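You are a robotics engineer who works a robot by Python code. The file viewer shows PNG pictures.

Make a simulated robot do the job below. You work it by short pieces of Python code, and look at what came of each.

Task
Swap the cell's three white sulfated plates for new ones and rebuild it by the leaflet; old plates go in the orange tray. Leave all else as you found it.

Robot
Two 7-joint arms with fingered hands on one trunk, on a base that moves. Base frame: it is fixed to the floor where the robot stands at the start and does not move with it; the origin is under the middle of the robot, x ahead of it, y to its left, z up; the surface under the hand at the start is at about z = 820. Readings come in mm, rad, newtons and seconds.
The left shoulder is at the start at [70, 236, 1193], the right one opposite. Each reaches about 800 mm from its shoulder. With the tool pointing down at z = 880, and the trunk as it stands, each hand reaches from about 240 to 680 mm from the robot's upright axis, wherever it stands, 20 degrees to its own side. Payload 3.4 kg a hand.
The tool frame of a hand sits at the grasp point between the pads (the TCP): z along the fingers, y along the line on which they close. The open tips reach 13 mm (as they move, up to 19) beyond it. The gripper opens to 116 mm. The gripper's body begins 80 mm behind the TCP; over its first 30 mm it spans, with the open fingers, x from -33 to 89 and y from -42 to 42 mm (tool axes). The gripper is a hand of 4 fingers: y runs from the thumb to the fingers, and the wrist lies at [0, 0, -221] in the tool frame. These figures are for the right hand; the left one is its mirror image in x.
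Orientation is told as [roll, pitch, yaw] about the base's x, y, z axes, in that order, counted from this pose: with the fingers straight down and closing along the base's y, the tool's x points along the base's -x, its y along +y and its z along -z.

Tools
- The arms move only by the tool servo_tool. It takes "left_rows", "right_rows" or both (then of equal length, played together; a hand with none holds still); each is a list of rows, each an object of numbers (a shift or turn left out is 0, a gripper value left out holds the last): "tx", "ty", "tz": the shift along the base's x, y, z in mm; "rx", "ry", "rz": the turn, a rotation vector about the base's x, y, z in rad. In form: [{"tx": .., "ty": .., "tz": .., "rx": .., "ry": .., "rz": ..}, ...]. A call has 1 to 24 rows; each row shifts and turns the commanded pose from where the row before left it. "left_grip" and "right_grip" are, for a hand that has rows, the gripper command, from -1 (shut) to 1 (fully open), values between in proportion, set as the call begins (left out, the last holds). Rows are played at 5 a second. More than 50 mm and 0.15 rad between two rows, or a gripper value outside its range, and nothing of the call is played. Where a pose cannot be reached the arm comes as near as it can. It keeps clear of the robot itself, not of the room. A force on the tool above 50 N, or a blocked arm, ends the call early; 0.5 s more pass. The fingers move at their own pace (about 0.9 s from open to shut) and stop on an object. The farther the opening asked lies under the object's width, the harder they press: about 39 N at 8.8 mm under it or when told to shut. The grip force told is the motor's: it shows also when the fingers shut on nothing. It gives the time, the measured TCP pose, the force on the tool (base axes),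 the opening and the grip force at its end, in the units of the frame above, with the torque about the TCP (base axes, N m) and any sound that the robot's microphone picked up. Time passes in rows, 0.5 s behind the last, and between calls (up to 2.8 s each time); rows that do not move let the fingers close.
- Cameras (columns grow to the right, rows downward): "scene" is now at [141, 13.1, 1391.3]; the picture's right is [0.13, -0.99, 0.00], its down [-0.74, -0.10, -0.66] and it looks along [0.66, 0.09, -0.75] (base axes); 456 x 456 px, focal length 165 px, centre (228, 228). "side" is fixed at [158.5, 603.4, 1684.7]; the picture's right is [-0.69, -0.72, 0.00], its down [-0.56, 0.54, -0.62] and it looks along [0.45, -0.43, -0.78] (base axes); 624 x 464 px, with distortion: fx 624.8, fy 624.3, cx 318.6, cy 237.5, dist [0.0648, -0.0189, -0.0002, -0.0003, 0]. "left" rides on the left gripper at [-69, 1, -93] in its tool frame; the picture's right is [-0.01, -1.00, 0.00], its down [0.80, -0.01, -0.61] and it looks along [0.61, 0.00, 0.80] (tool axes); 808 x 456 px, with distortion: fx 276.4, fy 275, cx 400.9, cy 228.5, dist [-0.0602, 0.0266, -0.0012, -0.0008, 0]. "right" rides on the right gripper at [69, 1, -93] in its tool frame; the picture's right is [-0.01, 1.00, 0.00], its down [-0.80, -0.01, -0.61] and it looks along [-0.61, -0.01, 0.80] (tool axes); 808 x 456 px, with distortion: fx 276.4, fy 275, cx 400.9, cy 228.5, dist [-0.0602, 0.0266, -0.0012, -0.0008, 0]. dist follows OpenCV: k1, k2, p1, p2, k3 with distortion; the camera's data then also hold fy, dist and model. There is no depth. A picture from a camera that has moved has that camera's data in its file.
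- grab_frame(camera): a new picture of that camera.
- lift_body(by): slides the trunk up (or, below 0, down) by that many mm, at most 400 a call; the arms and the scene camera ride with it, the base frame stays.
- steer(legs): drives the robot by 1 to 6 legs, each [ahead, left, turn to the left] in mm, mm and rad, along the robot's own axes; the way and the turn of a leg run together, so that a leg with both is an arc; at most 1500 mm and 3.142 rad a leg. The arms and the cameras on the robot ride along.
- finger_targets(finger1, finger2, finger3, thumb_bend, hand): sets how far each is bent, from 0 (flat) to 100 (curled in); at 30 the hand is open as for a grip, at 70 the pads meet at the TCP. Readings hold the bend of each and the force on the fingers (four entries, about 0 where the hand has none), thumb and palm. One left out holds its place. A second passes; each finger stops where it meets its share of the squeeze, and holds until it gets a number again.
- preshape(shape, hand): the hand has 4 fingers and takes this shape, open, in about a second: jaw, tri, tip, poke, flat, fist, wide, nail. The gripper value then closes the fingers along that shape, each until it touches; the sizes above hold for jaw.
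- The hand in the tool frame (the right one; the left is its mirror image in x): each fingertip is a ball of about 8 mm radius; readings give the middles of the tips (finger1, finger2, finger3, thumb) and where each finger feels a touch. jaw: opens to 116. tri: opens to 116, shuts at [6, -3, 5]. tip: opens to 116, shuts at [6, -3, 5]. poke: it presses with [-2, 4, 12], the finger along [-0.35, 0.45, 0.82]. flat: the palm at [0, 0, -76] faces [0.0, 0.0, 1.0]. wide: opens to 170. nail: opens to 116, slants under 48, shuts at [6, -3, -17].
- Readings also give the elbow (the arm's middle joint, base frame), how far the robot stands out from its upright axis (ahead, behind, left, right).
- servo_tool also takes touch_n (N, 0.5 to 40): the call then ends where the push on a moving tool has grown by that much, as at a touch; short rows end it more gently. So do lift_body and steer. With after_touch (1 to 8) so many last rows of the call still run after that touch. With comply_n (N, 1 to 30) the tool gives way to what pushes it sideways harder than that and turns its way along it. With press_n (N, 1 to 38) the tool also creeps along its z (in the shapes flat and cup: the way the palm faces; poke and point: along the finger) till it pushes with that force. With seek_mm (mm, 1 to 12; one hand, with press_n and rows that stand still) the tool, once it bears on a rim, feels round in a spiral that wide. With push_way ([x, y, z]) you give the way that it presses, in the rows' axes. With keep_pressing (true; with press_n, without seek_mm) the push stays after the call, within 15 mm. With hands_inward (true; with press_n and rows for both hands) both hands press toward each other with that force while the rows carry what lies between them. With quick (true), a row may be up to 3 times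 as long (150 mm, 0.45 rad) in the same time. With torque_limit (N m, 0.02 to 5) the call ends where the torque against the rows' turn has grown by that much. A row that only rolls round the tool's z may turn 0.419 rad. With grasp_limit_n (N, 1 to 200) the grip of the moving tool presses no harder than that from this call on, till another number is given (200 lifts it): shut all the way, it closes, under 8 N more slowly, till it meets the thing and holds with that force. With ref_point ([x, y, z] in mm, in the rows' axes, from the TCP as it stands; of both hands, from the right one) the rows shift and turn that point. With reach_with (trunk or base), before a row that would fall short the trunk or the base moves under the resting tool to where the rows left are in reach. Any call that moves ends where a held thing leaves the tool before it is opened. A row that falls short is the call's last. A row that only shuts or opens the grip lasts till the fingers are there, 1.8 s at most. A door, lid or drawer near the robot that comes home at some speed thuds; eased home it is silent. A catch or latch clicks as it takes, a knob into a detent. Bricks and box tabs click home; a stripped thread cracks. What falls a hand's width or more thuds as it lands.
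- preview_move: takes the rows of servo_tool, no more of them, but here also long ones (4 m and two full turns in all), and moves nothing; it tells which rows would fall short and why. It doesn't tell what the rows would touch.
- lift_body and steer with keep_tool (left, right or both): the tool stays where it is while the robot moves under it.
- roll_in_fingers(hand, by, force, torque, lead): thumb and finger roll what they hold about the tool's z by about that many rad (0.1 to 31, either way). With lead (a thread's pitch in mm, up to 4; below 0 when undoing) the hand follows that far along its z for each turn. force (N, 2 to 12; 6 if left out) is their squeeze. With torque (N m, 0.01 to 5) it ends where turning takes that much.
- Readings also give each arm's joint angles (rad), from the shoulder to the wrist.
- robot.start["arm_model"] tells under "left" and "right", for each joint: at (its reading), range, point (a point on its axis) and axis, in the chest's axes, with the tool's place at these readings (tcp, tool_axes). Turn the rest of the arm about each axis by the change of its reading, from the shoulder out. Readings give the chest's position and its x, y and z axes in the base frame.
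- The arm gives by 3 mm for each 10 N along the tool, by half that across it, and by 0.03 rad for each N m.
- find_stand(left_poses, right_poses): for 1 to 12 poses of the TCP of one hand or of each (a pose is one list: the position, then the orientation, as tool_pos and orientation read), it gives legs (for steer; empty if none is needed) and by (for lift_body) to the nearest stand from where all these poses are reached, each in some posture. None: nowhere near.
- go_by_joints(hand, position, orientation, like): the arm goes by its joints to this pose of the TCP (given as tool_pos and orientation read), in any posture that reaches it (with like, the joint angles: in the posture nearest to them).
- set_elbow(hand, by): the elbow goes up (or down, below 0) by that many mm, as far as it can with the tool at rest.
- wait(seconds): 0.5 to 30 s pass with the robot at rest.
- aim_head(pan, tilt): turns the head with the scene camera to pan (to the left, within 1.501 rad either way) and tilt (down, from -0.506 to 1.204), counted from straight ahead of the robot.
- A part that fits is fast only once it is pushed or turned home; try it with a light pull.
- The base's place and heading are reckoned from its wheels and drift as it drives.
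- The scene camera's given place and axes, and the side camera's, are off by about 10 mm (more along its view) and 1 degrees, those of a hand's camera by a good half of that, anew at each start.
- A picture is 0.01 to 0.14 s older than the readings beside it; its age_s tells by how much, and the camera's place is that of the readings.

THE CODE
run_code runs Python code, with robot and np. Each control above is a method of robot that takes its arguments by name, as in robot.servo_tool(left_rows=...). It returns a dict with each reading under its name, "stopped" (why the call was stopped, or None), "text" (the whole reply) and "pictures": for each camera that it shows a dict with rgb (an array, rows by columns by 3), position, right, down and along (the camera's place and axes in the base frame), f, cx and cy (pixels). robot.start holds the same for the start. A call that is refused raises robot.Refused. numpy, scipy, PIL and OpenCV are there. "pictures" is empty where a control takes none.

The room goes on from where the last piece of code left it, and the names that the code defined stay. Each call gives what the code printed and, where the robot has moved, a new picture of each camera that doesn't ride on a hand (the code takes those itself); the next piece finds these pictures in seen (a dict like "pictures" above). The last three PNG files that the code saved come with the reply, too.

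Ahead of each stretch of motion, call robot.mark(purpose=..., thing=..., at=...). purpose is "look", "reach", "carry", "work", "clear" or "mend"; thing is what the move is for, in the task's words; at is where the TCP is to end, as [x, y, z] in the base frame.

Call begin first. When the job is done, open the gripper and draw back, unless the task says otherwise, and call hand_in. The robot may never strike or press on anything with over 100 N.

Request:
begin()

```text
The code runs in /workdir/runs/start0.
clock: 0.0
left_tool_pos: [351.1, 336.0, 1120.6]
left_orientation: [-0.002, 0.002, -0.001]
left_wrist_force: [-0.7, 0.3, -0.9]
left_torque: [0.0, 0.07, 0.01]
left_gripper_width: 116.1
left_grip_force: 0.0
left_shape: jaw
left_bend: [30.0, 30.0, 30.0, 30.0]
left_finger forces: [0.1, 0.0, 0.1, 0.1, 0.1, 0.1]
left_fingertips: [[-19.2, 65.8, 4.8], [19.1, 66.3, 5.2], [19.5, -66.2, 4.8], [-19.1, -66.5, 5.0]]
left_joint angles: [0.086, 1.953, 0.272, 2.129, 2.084, -1.653, 2.187]
left_elbow: [87.7, 483.6, 1302.8]
right_tool_pos: [474.4, -20.3, 1143.9]
right_orientation: [-0.001, 0.0, 0.001]
right_wrist_force: [0.0, 0.6, -0.1]
right_torque: [0.0, 0.02, -0.02]
right_gripper_width: 116.0
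right_grip_force: 0.0
right_shape: jaw
right_bend: [30.0, 30.0, 30.0, 30.0]
right_finger forces: [0.1, 0.0, 0.0, 0.0, 0.1, 0.1]
right_fingertips: [[19.3, 66.1, 5.5], [-19.0, 67.5, 4.8], [-19.4, -66.5, 5.2], [18.9, -66.7, 4.3]]
right_joint angles: [1.689, 0.201, -1.166, 1.351, 1.593, -2.011, -0.391]
right_elbow: [338.4, -266.6, 1237.9]
trunk travel left (down, up): [-700.0, 240.0]
robot x, y, heading: [0.6, 1.8, -0.005]
stands out: [521.0, 263.0, 564.0, 336.0]
chest position: [4.0, 2.5, 1193.6]
chest axes: [[1.0, 0.0, -0.0024], [0.0, 1.0, -0.0012], [0.0024, 0.0012, 1.0]]
head pan, tilt: [0.131, 0.846]
at 0 s; pictures: scene, side
```

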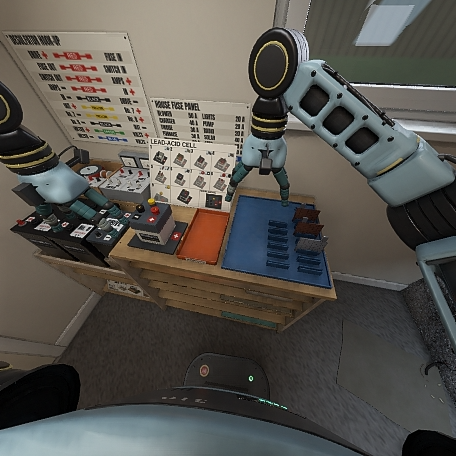

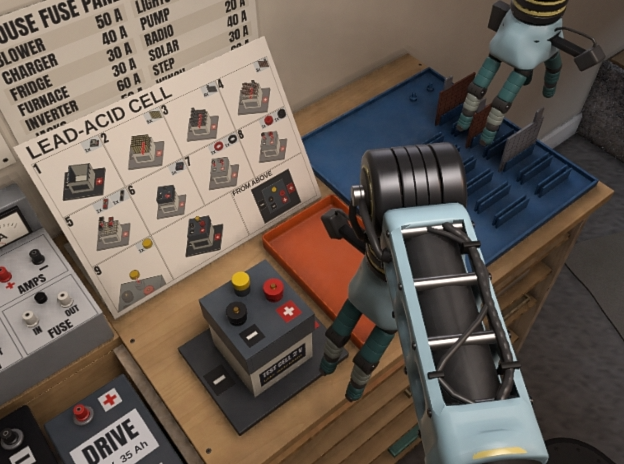

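```python
from PIL import Image
import cv2, json
def save(p,name,scale=1,crop=None):
    im=Image.fromarray(p['rgb'] if isinstance(p,dict) else p)
    if crop: im=im.crop(crop)
    if scale!=1: im=im.resize((int(im.width*scale),int(im.height*scale)),Image.LANCZOS)
    im.save(name)
P={}
for c in ['scene','side','left','right']:
    r=robot.grab_frame(camera=c)
    P[c]=r['pictures'][c]
    print(c,{k:v for k,v in P[c].items() if k!='rgb'})
save(P['side'],'a.png',4,(0,30,340,330))
save(P['left'],'b.png',2)
save(P['right'],'c.png',2)
print(robot.start.keys())
print(robot.start['arm_model'])
```

```text
scene {'position': array([ 141. ,   13.1, 1391.3]), 'right': array([ 1.297e-01, -9.916e-01,  9.000e-04]), 'down': array([-0.7444, -0.098 , -0.6605]), 'along': array([ 0.655 ,  0.085 , -0.7508]), 'f': 165.0, 'cx': 228.0, 'cy': 228.0, 'age_s': 0.128}
side {'position': array([ 158.5,  603.4, 1684.7]), 'right': array([-0.6917, -0.7222,  0.    ]), 'down': array([-0.5646,  0.5407, -0.6236]), 'along': array([ 0.4504, -0.4313, -0.7817]), 'f': 624.8, 'cx': 318.6, 'cy': 237.5, 'fy': 624.3, 'dist': array([ 0.0648, -0.0189, -0.0002, -0.0003,  0.    ]), 'model': 'radial', 'age_s': 0.1}
left {'position': array([ 421.3,  335. , 1214. ]), 'right': array([ 8.4e-03, -1.0e+00,  6.0e-04]), 'down': array([-0.7947, -0.0062,  0.607 ]), 'along': array([-0.6069, -0.0056, -0.7947]), 'f': 276.4, 'cx': 400.9, 'cy': 228.5, 'fy': 275.0, 'dist': array([-0.0602,  0.0266, -0.0012, -0.0008,  0.    ]), 'model': 'radial', 'age_s': 0.104}
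right {'position': array([ 405.9,  -21.2, 1237.6]), 'right': array([ 9.3e-03,  1.0e+00, -5.0e-04]), 'down': array([ 0.7957, -0.0071,  0.6056]), 'along': array([ 0.6055, -0.0061, -0.7957]), 'f': 276.4, 'cx': 400.9, 'cy': 228.5, 'fy': 275.0, 'dist': array([-0.0602,  0.0266, -0.0012, -0.0008,  0.    ]), 'model': 'radial', 'age_s': 0.129}
dict_keys(['stopped', 'text', 'clock', 'left_tool_pos', 'left_orientation', 'left_wrist_force', 'left_torque', 'left_gripper_width', 'left_grip_force', 'left_shape', 'left_bend', 'left_finger forces', 'left_fingertips', 'left_joint angles', 'left_elbow', 'right_tool_pos', 'right_orientation', 'right_wrist_force', 'right_torque', 'right_gripper_width', 'right_grip_force', 'right_shape', 'right_bend', 'right_finger forces', 'right_fingertips', 'right_joint angles', 'right_elbow', 'trunk travel left (down, up)', 'robot x, y, heading', 'stands out', 'chest position', 'chest axes', 'head pan, tilt', 'pictures', 'arm_model'])
{'left': {'at': [0.08535, 1.95267, 0.2714, 2.1293, 2.08357, -1.65283, 2.18707], 'range': [[-1.15192, 2.96706], [-0.40143, 2.56563], [-2.56563, 2.56563], [0.03491, 2.51327], [-2.86234, 2.86234], [-2.00713, 2.00713], [-3.00197, 3.00197]], 'point': [[67.1, 167.7, 0.5], [67.1, 234.6, 0.5], [64.4, 310.7, 31.1], [85.1, 485.4, 111.9], [177.4, 450.4, 134.2], [345.2, 331.4, 151.6], [345.4, 331.5, 96.6]], 'axis': [[0.0, -1.0, -0.0012], [0.9961, -0.0001, 0.0877], [0.0327, -0.9275, -0.3724], [0.3455, 0.3601, -0.8666], [-0.8127, 0.5766, -0.0844], [-0.5784, -0.8158, -0.0034], [-0.004, -0.0013, 1.0]], 'slides': [False, False, False, False, False, False, False], 'tcp': [346.0, 331.7, -69.8], 'tool_axes': [[-1.0, 0.0005, -0.004], [0.0004, 1.0, 0.0013], [0.004, 0.0013, -1.0]]}, 'right': {'at': [1.68878, 0.20001, -1.16675, 1.35019, 1.59401, -2.01132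, -0.39183], 'range': [[-1.15192, 2.96706], [-0.40143, 2.56563], [-2.56563, 2.56563], [0.03491, 2.51327], [-2.86234, 2.86234], [-2.00713, 2.00713], [-3.00197, 3.00197]], 'point': [[67.1, -170.7, 0.0], [67.1, -237.6, 0.0], [146.9, -253.9, 9.6], [337.1, -266.1, 44.0], [396.8, -196.2, 86.3], [467.8, -23.8, 174.9], [468.0, -23.8, 119.9]], 'axis': [[0.0, -1.0, -0.0012], [0.1202, 0.0012, -0.9928], [0.973, -0.1989, 0.1175], [-0.188, -0.3864, 0.9029], [0.3438, 0.8353, 0.4291], [0.9242, -0.382, 0.0032], [0.0041, 0.0015, -1.0]], 'slides': [False, False, False, False, False, False, False], 'tcp': [468.7, -23.5, -46.6], 'tool_axes': [[-1.0, 0.0002, -0.0041], [0.0002, 1.0, 0.0015], [0.0041, 0.0015, -1.0]]}}
at 0 s; pictures: a.png, b.png, c.png
```

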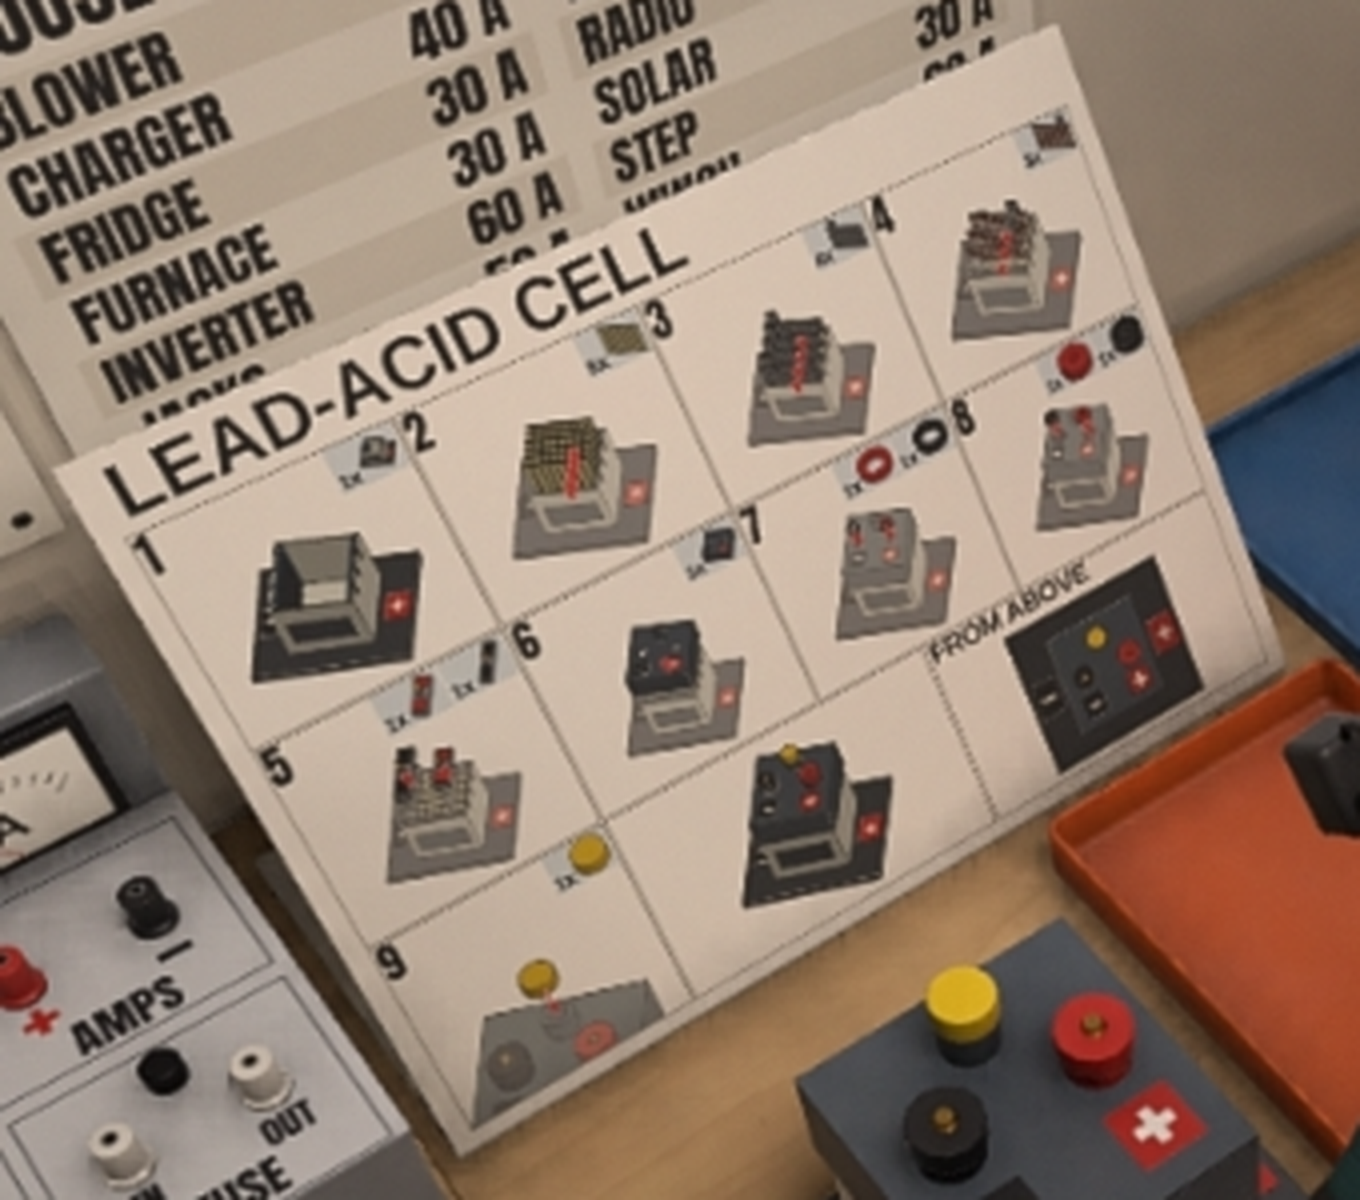

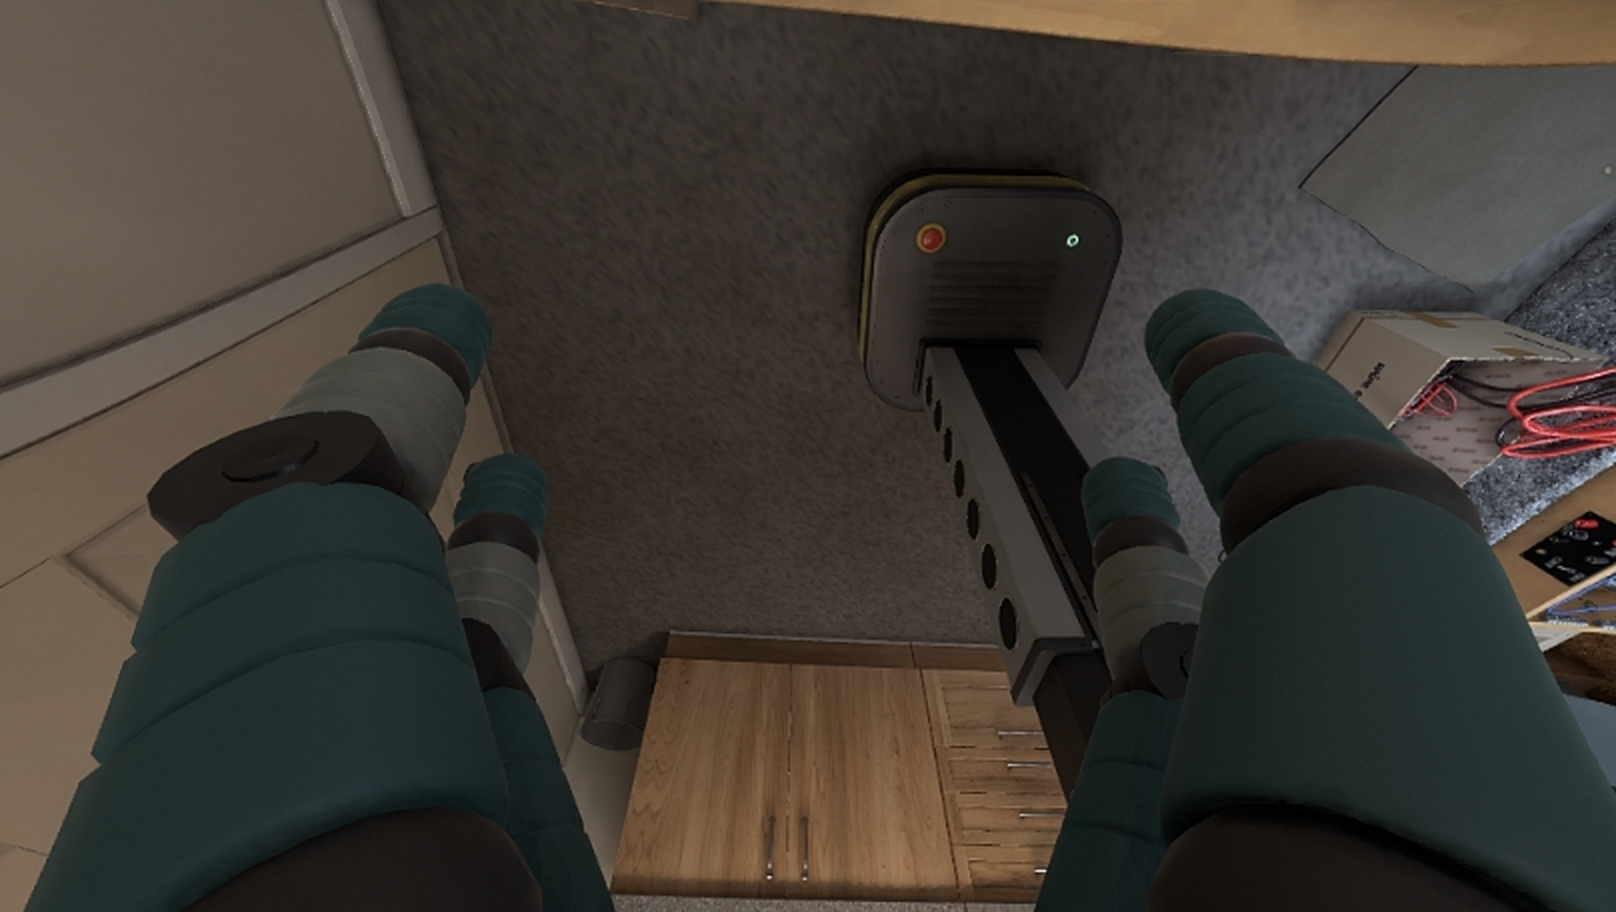

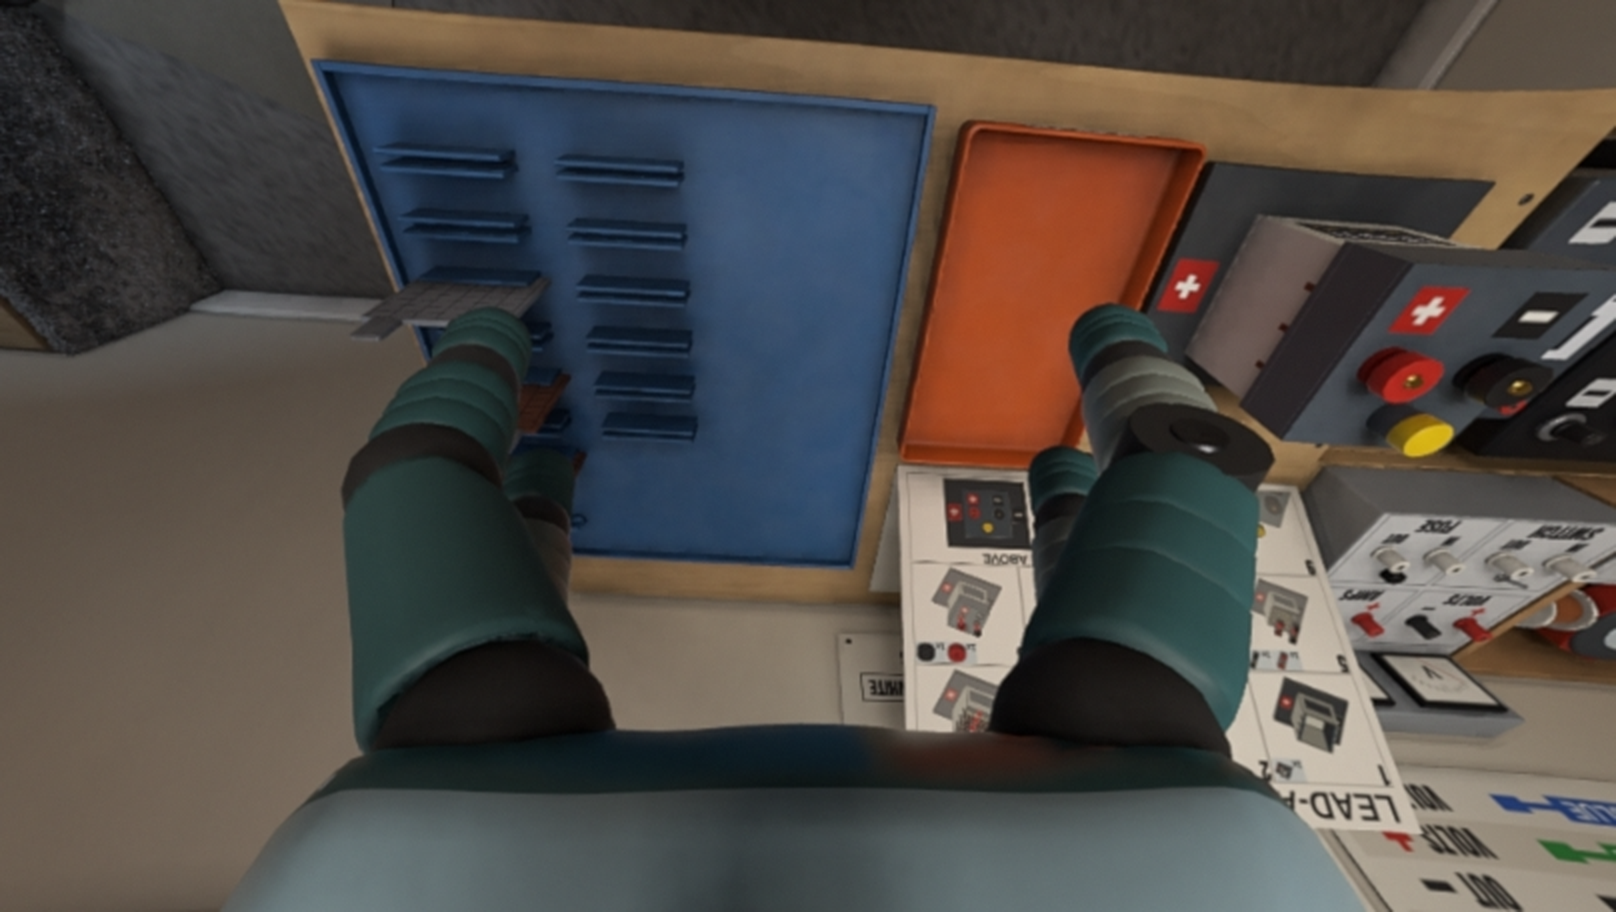

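```python
def grab(c,n=1):
    acc=None
    for i in range(n):
        p=robot.grab_frame(camera=c)['pictures'][c]
        acc=p['rgb'].astype(float) if acc is None else acc+p['rgb']
    p=dict(p); p['rgb']=(acc/n).round().astype(np.uint8); return p
S0=grab('side',8); C0=grab('scene',8); R0=grab('right',8)
src=np.float32([[55/4,465/4+30],[1058/4,28/4+30],[1283/4,668/4+30],[462/4,1158/4+30]])
W,H=1800,1300
M=cv2.getPerspectiveTransform(src,np.float32([[0,0],[W,0],[W,H],[0,H]]))
im=cv2.warpPerspective(S0['rgb'],M,(W,H),flags=cv2.INTER_CUBIC)
Image.fromarray(im).save('a.png')
save(S0,'b.png',5,(370,40,624,270))
save(C0,'c.png',6,(100,130,350,310))
```

```text
at 0 s; pictures: a.png, b.png, c.png
```

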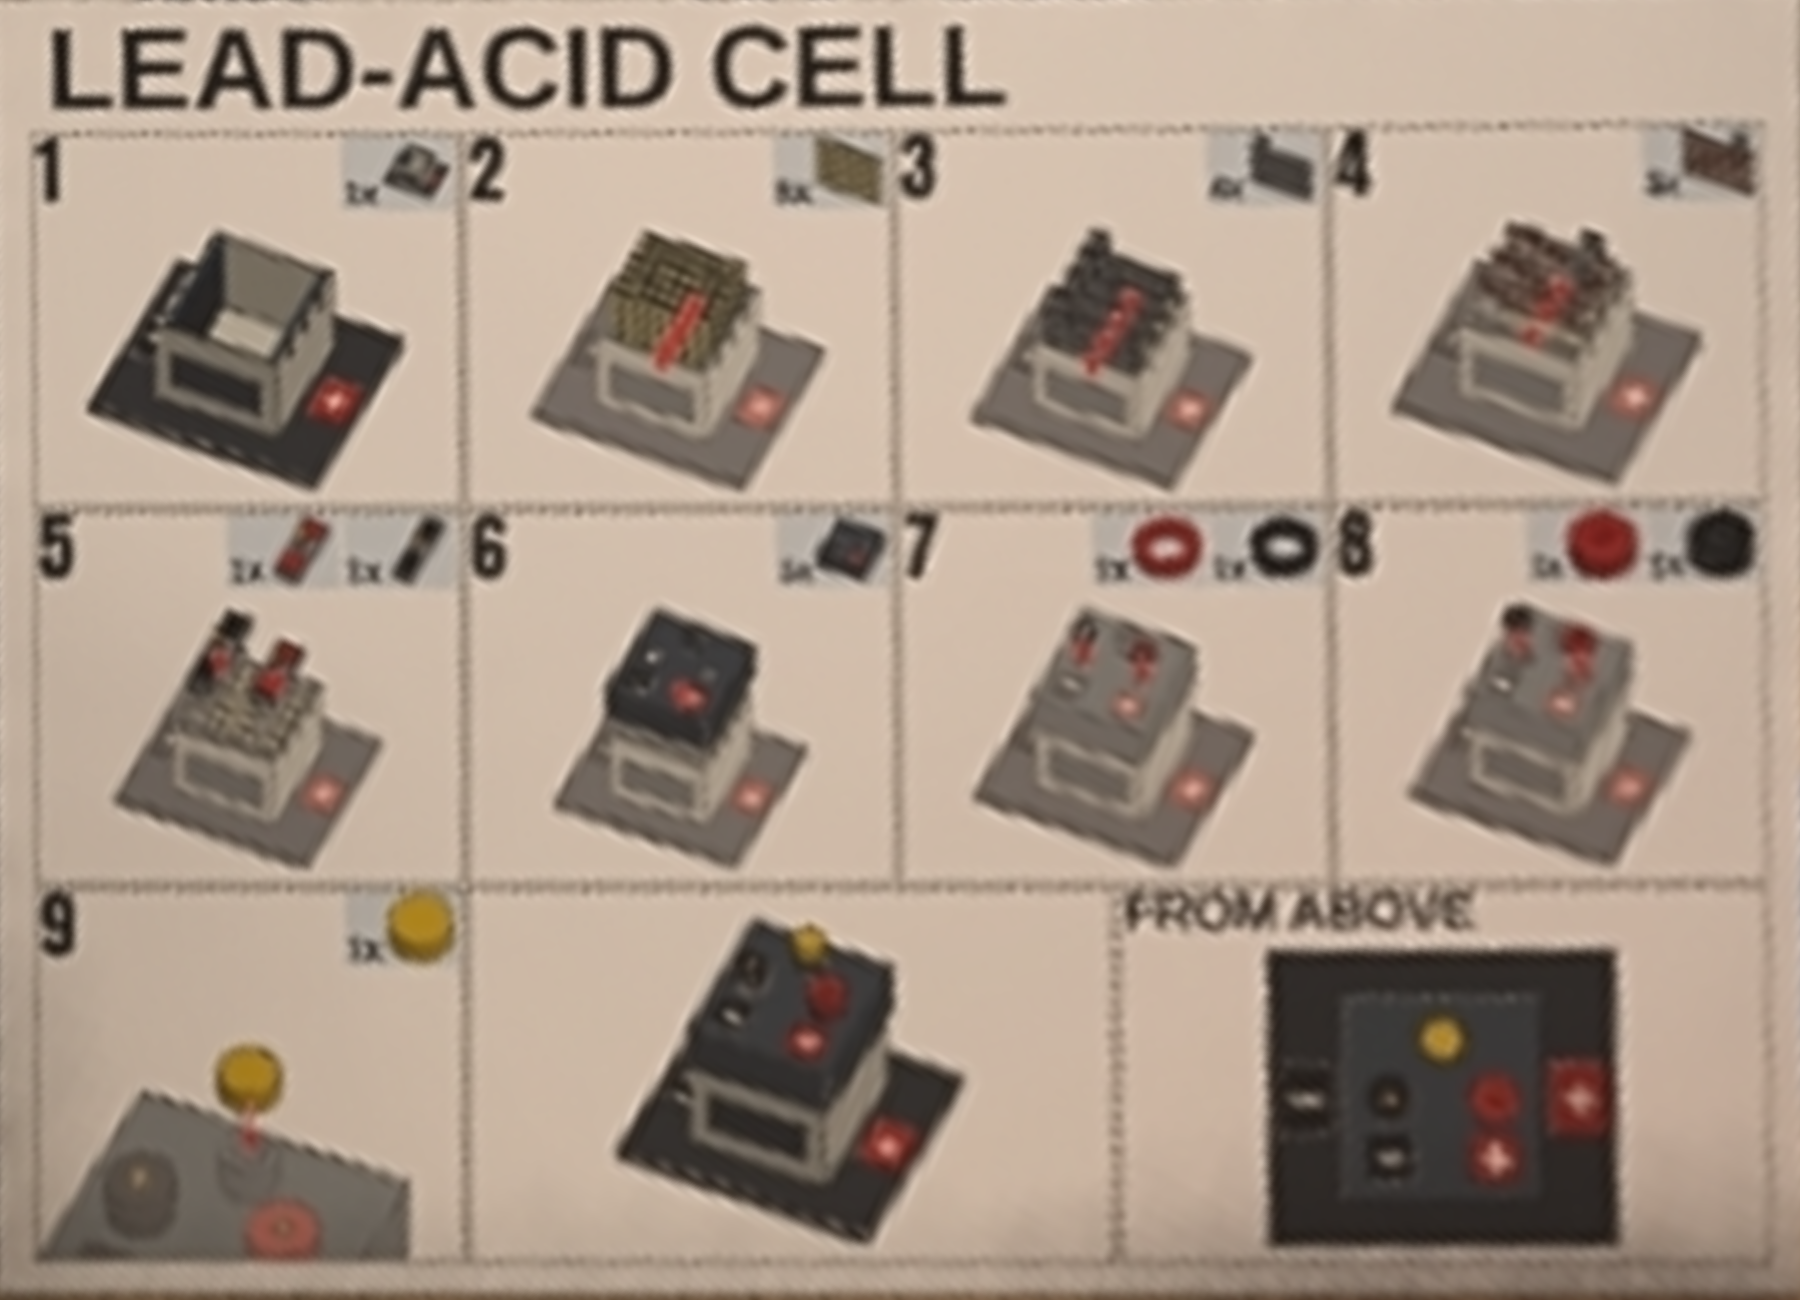

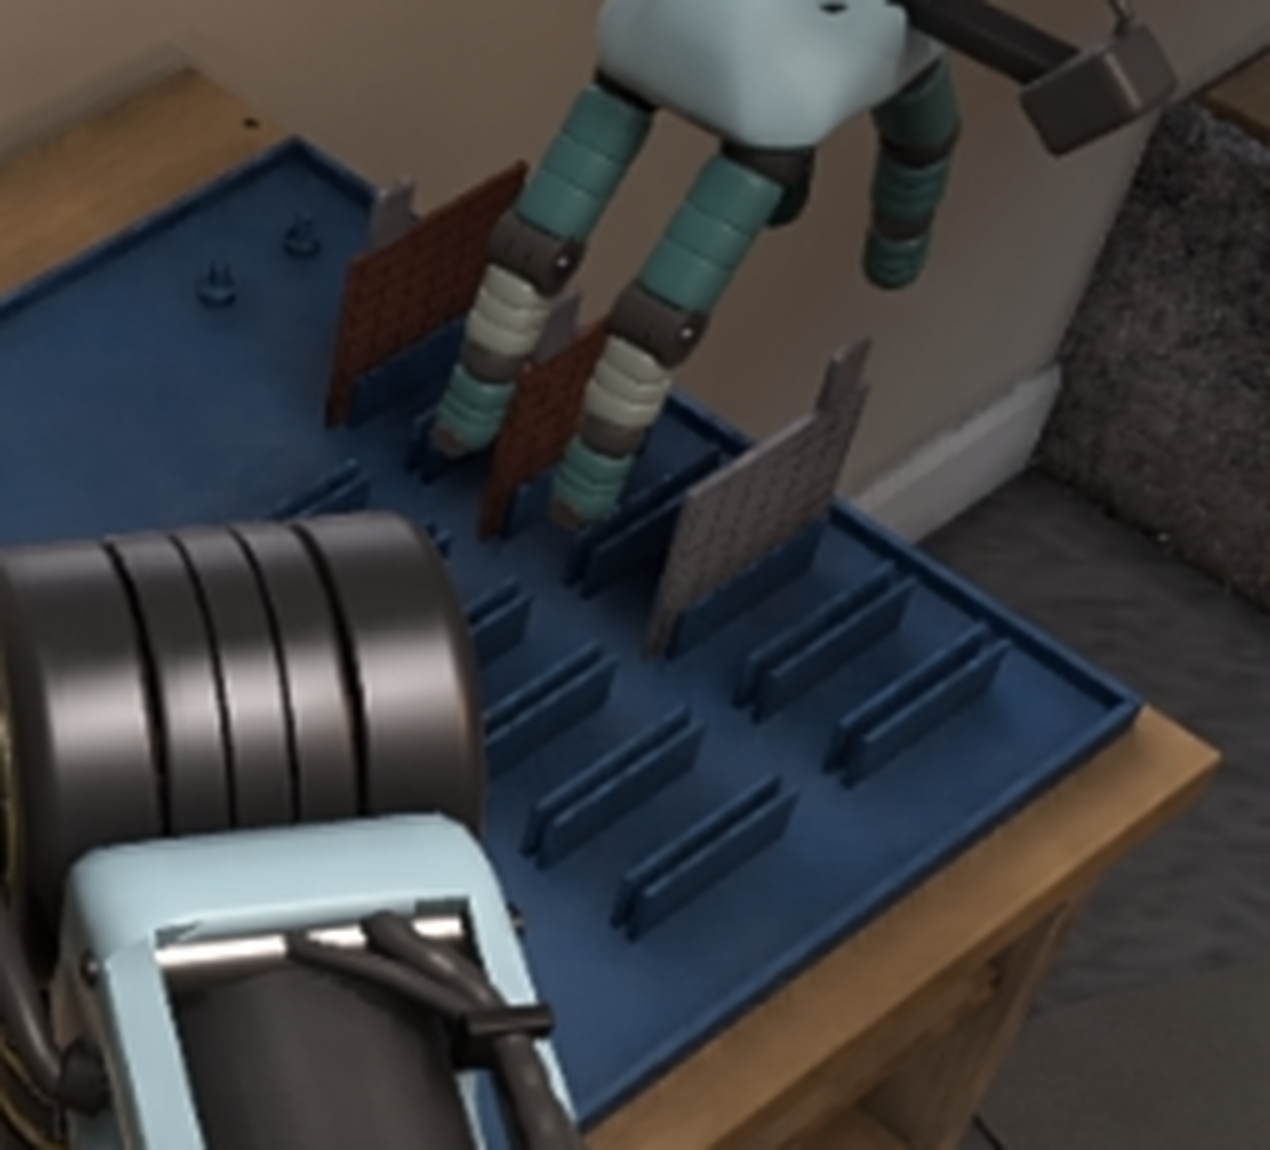

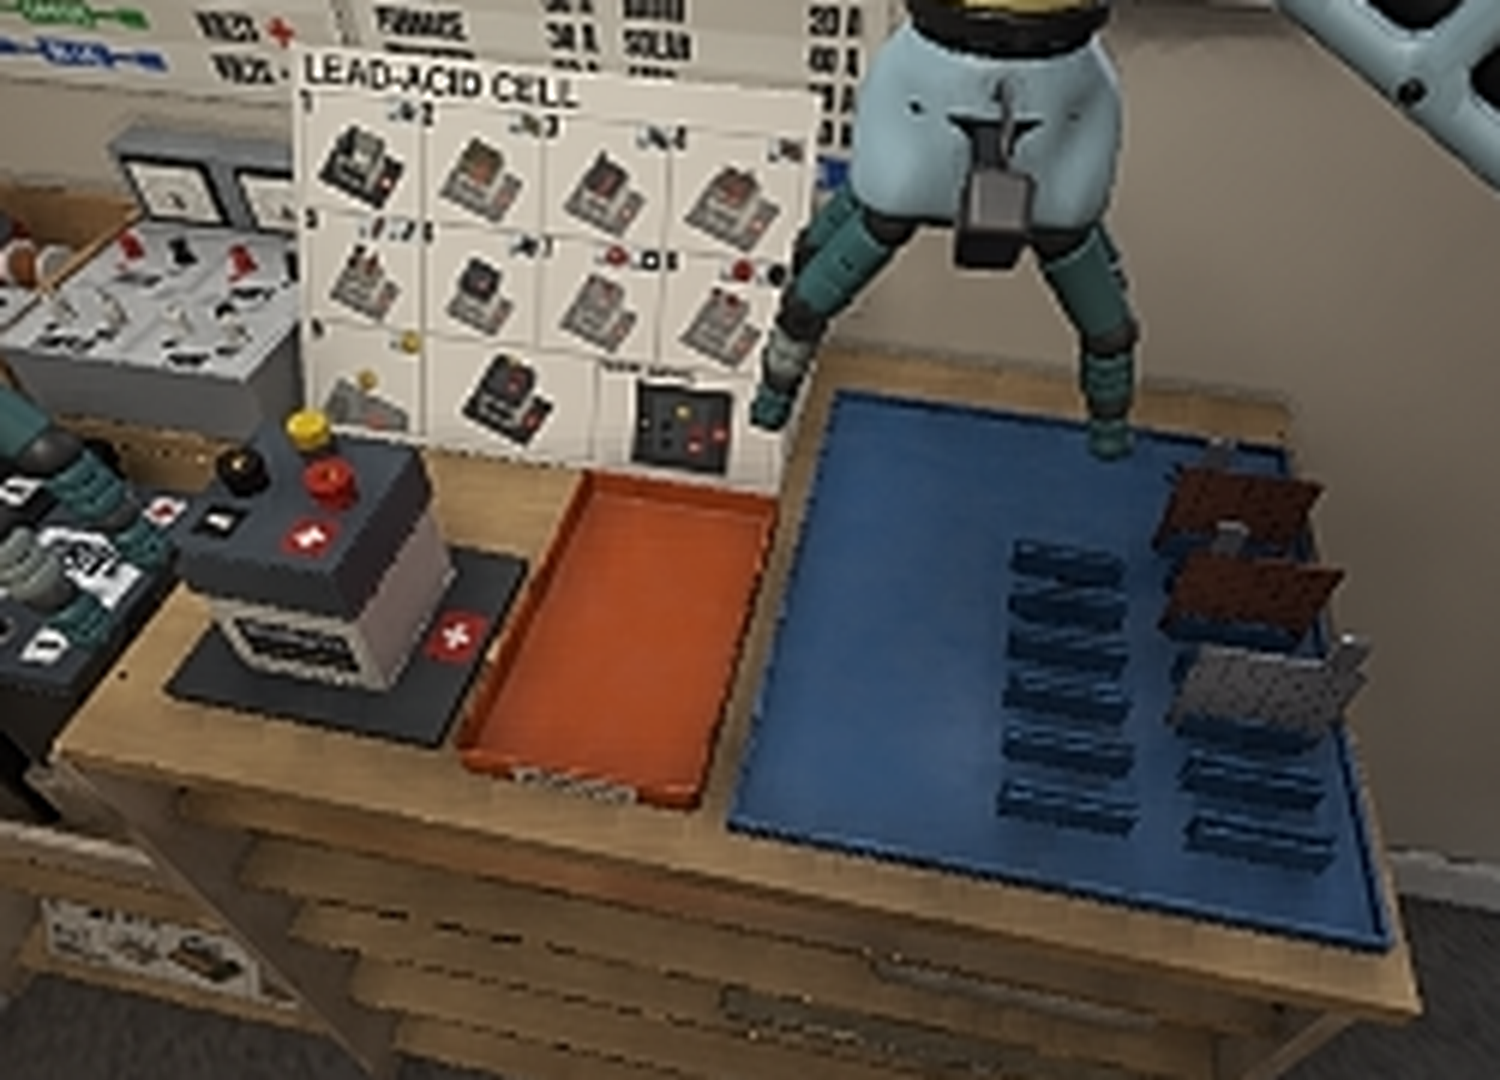

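```python
from scipy.spatial.transform import Rotation as Rot
def Kd(p):
    K=np.array([[p['f'],0,p['cx']],[0,p.get('fy',p['f']),p['cy']],[0,0,1.]])
    return K,np.array(p.get('dist',np.zeros(5)),float)
def Rc(p):
    R=np.array([p['right'],p['down'],p['along']],float); u,s,vt=np.linalg.svd(R); return u@vt
def ray(p,u,v):
    K,d=Kd(p)
    x=cv2.undistortPointsIter(np.array([[[u,v]]],float),K,d,None,None,(cv2.TERM_CRITERIA_COUNT|cv2.TERM_CRITERIA_EPS,100,1e-9))[0,0]
    r=Rc(p).T@np.array([x[0],x[1],1]); return np.array(p['position'],float),r/np.linalg.norm(r)
def onz(p,u,v,z):
    o,r=ray(p,u,v); return o+r*(z-o[2])/r[2]
def proj(p,X):
    X=np.atleast_2d(np.array(X,float)); K,d=Kd(p)
    Xc=(X-np.array(p['position']))@Rc(p).T
    return cv2.projectPoints(Xc,np.zeros(3),np.zeros(3),K,d)[0][:,0]
def tri(*obs):
    A=np.zeros((3,3));b=np.zeros(3);rs=[]
    for p,u,v in obs:
        o,r=ray(p,u,v);M=np.eye(3)-np.outer(r,r);A+=M;b+=M@o;rs.append((o,M))
    X=np.linalg.solve(A,b); return X,[round(float(np.linalg.norm(M@(X-o))),1) for o,M in rs]
from PIL import ImageDraw
def zoom(p,name,crop,scale,step=10,pts=None,gamma=1.0):
    a=p['rgb'] if isinstance(p,dict) else p
    if gamma!=1: a=(255*(a/255.)**gamma).astype(np.uint8)
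    im=Image.fromarray(a).crop(crop); im=im.resize((int(im.width*scale),int(im.height*scale)),Image.BICUBIC)
    d=ImageDraw.Draw(im)
    f=lambda u,v:((u-crop[0]+.5)*scale,(v-crop[1]+.5)*scale)
    if step:
        for u in range((crop[0]//step+1)*step,crop[2],step):
            x=f(u,0)[0]; d.line([x,0,x,8],fill=(0,255,0)); d.text((x+2,8),str(u),fill=(0,255,0))
        for v in range((crop[1]//step+1)*step,crop[3],step):
            y=f(0,v)[1]; d.line([0,y,8,y],fill=(0,255,0)); d.text((10,y-5),str(v),fill=(0,255,0))
        for u in range((crop[0]//step+1)*step,crop[2],step):
            for v in range((crop[1]//step+1)*step,crop[3],step):
                x,y=f(u,v); d.ellipse([x-1,y-1,x+1,y+1],fill=(0,255,0))
    if pts is not None:
        for u,v in pts:
            x,y=f(u,v); d.line([x-5,y,x+5,y],fill=(255,0,255)); d.line([x,y-5,x,y+5],fill=(255,0,255))
    im.save(name)
zoom(S0,'a.png',(170,250,360,440),6,gamma=.75)
zoom(R0,'b.png',(560,60,808,250),6,gamma=.75)
zoom(C0,'c.png',(115,190,205,265),12,gamma=.75)
```

```text
at 0 s; pictures: a.png, b.png, c.png
```

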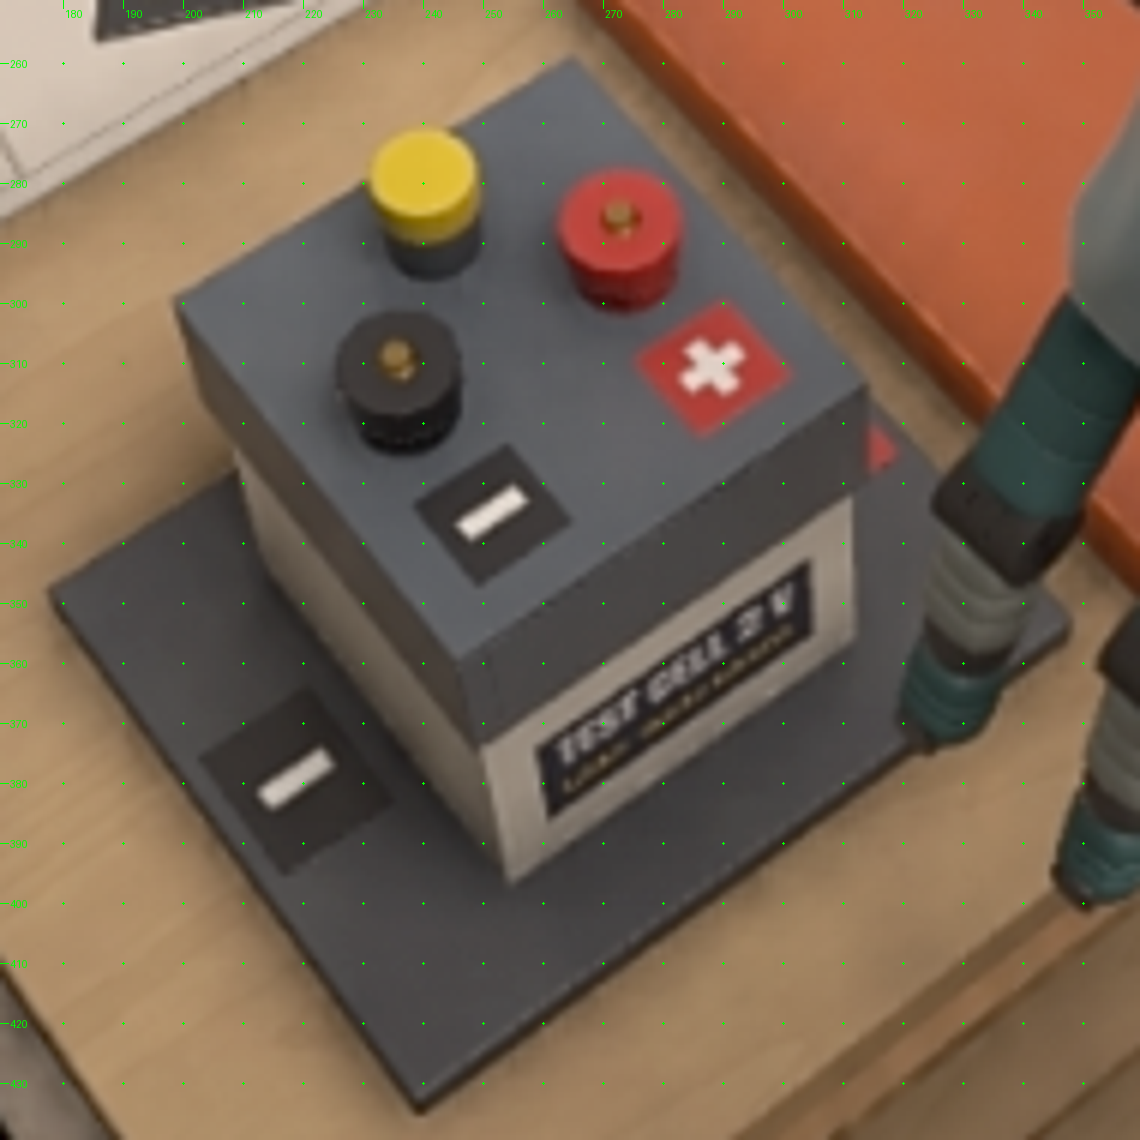

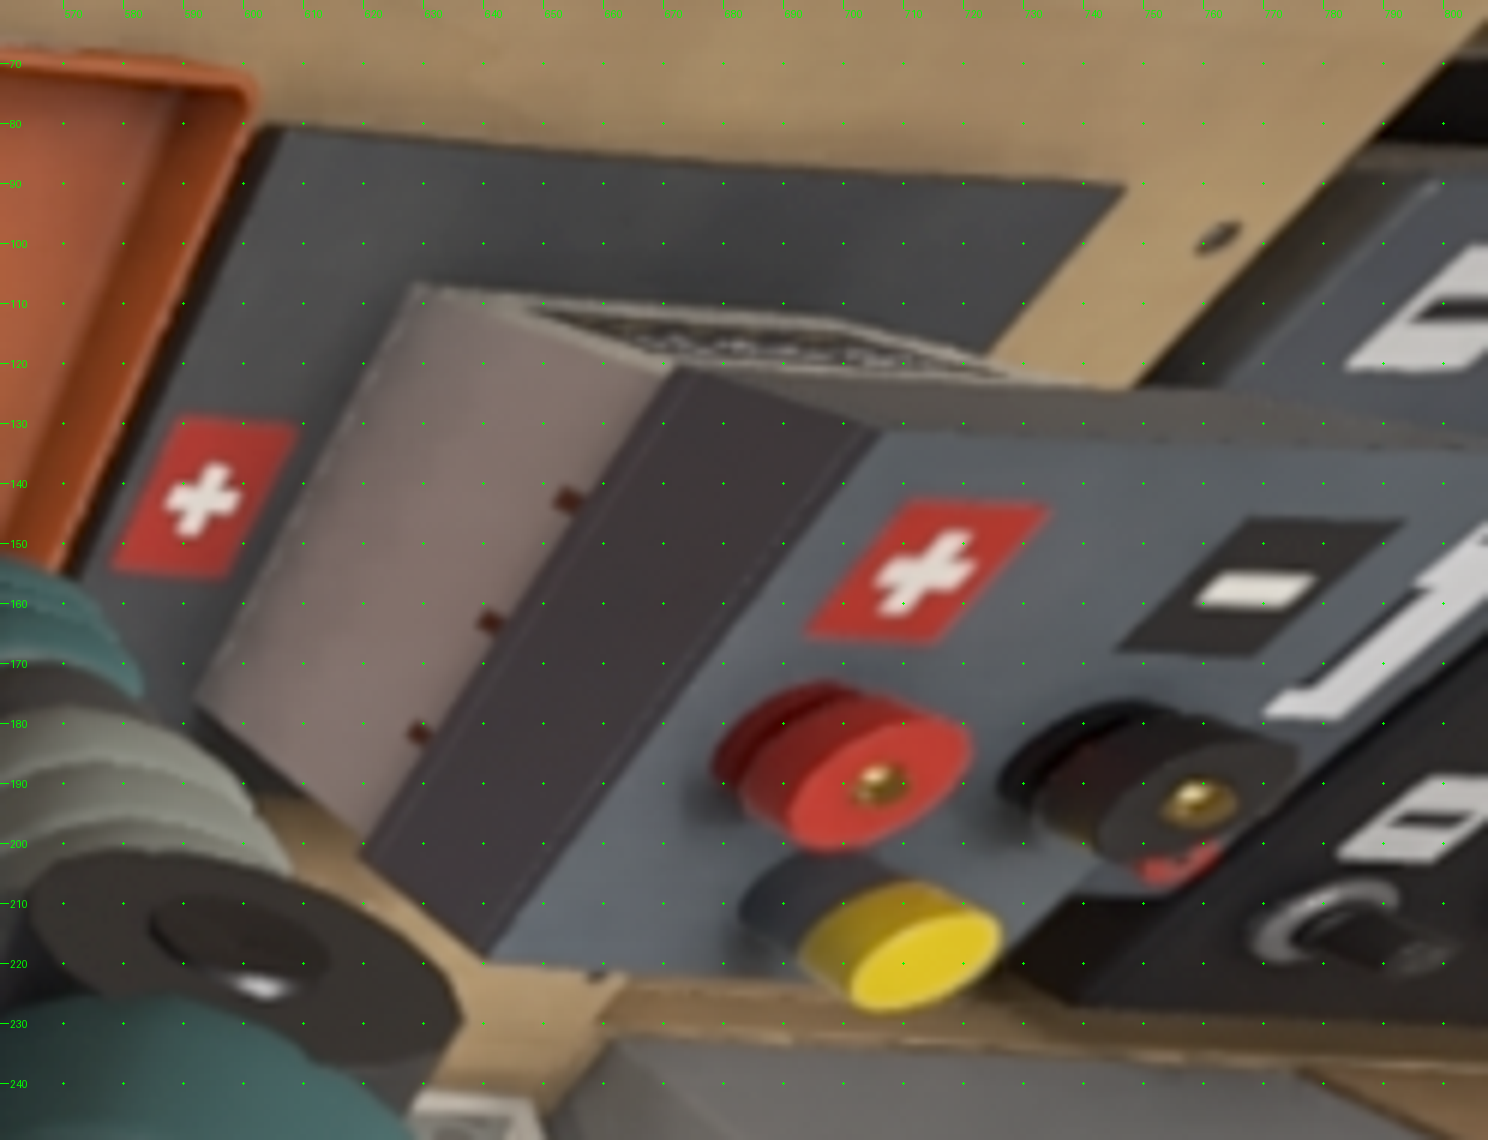

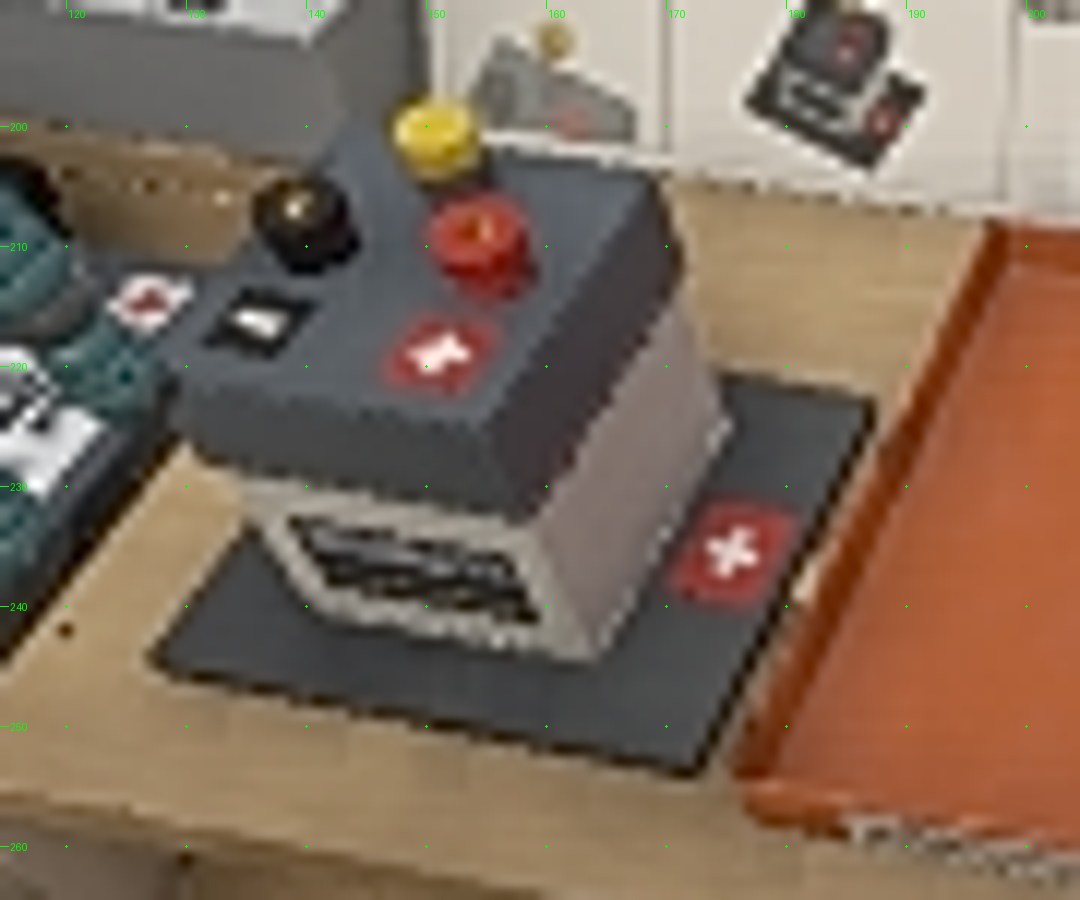

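```python
pts={
'redpost':[(S0,272.8,285.5),(R0,706.5,190),(C0,154.7,208.6)],
'blkpost':[(S0,235.5,308.8),(R0,759.5,193),(C0,139.3,206.7)],
'yellow':[(S0,240,278),(R0,713.6,219.5),(C0,150.7,200)],
'lid+':[(S0,288.3,310.7),(R0,713.7,154.8),(C0,151.2,219)],
'lid-':[(S0,251.5,335),(R0,768.5,157.7),(C0,136.2,216.3)],
'lidFR':[(S0,314,313.3),(R0,706.5,131),(C0,155,225.3)],
'lidBR':[(S0,265,259),(R0,640.5,219.5),(C0,168.5,204)],
'baseFL':[(S0,239.3,433.5),(R0,747.5,90.5),(C0,127,244.3)],
'baseFR':[(S0,348,353),(R0,606.5,81),(C0,172.3,253.5)],
'caseFRb':[(S0,312,355.5),(R0,628.5,107),(C0,164,244.7)],
'screw':[(R0,762.5,99),(C0,119.8,242)],
}
for k,o in pts.items():
    X,e=tri(*o); X2,e2=tri(*o[:2]); print(k,X.round(1),e,X2.round(1),e2)
zoom(R0,'a.png',(140,10,500,300),4,step=20,gamma=.7)
zoom(S0,'b.png',(390,50,620,260),6,gamma=.7)
zoom(C0,'c.png',(210,185,345,300),9,gamma=.7)
```

```text
redpost [549.  321.9 984. ] [4.9, 10.7, 12.6] [552.  315.2 976.1] [2.3, 2.3]
blkpost [554.2 382.1 983. ] [4.7, 11.2, 13.3] [558.1 375.2 975.1] [1.8, 1.8]
yellow [584.5 349.  991.4] [4.9, 11.7, 13.9] [588.2 342.  982.7] [1.9, 1.9]
lid+ [515.6 326.  963.8] [5.9, 11.6, 13.5] [518.7 318.9 955.4] [3.4, 3.4]
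lid- [521.4 385.6 963.3] [5.7, 11.9, 13.8] [524.7 378.9 954.2] [3.1, 3.1]
lidFR [490.4 302.6 961.3] [6.3, 11.1, 12.8] [492.9 295.6 953.3] [3.9, 3.9]
lidBR [601.4 292.5 965.2] [4.9, 12.5, 14.8] [605.7 284.6 956.3] [2.3, 2.3]
baseFL [477.9 457.8 837. ] [6.4, 12.2, 14.1] [480.8 452.6 826.1] [4.1, 4.1]
baseFR [460.9 261.5 837.4] [6.9, 11.5, 12.9] [463.3 254.8 828.2] [5.1, 5.1]
caseFRb [493.2 305.4 842.3] [6.6, 12.4, 14.2] [496.2 298.4 832.1] [4.5, 4.5]
screw [511.4 545.1 786.9] [10.2, 10.2] [511.4 545.1 786.9] [10.2, 10.2]
at 0 s; pictures: a.png, b.png, c.png
```

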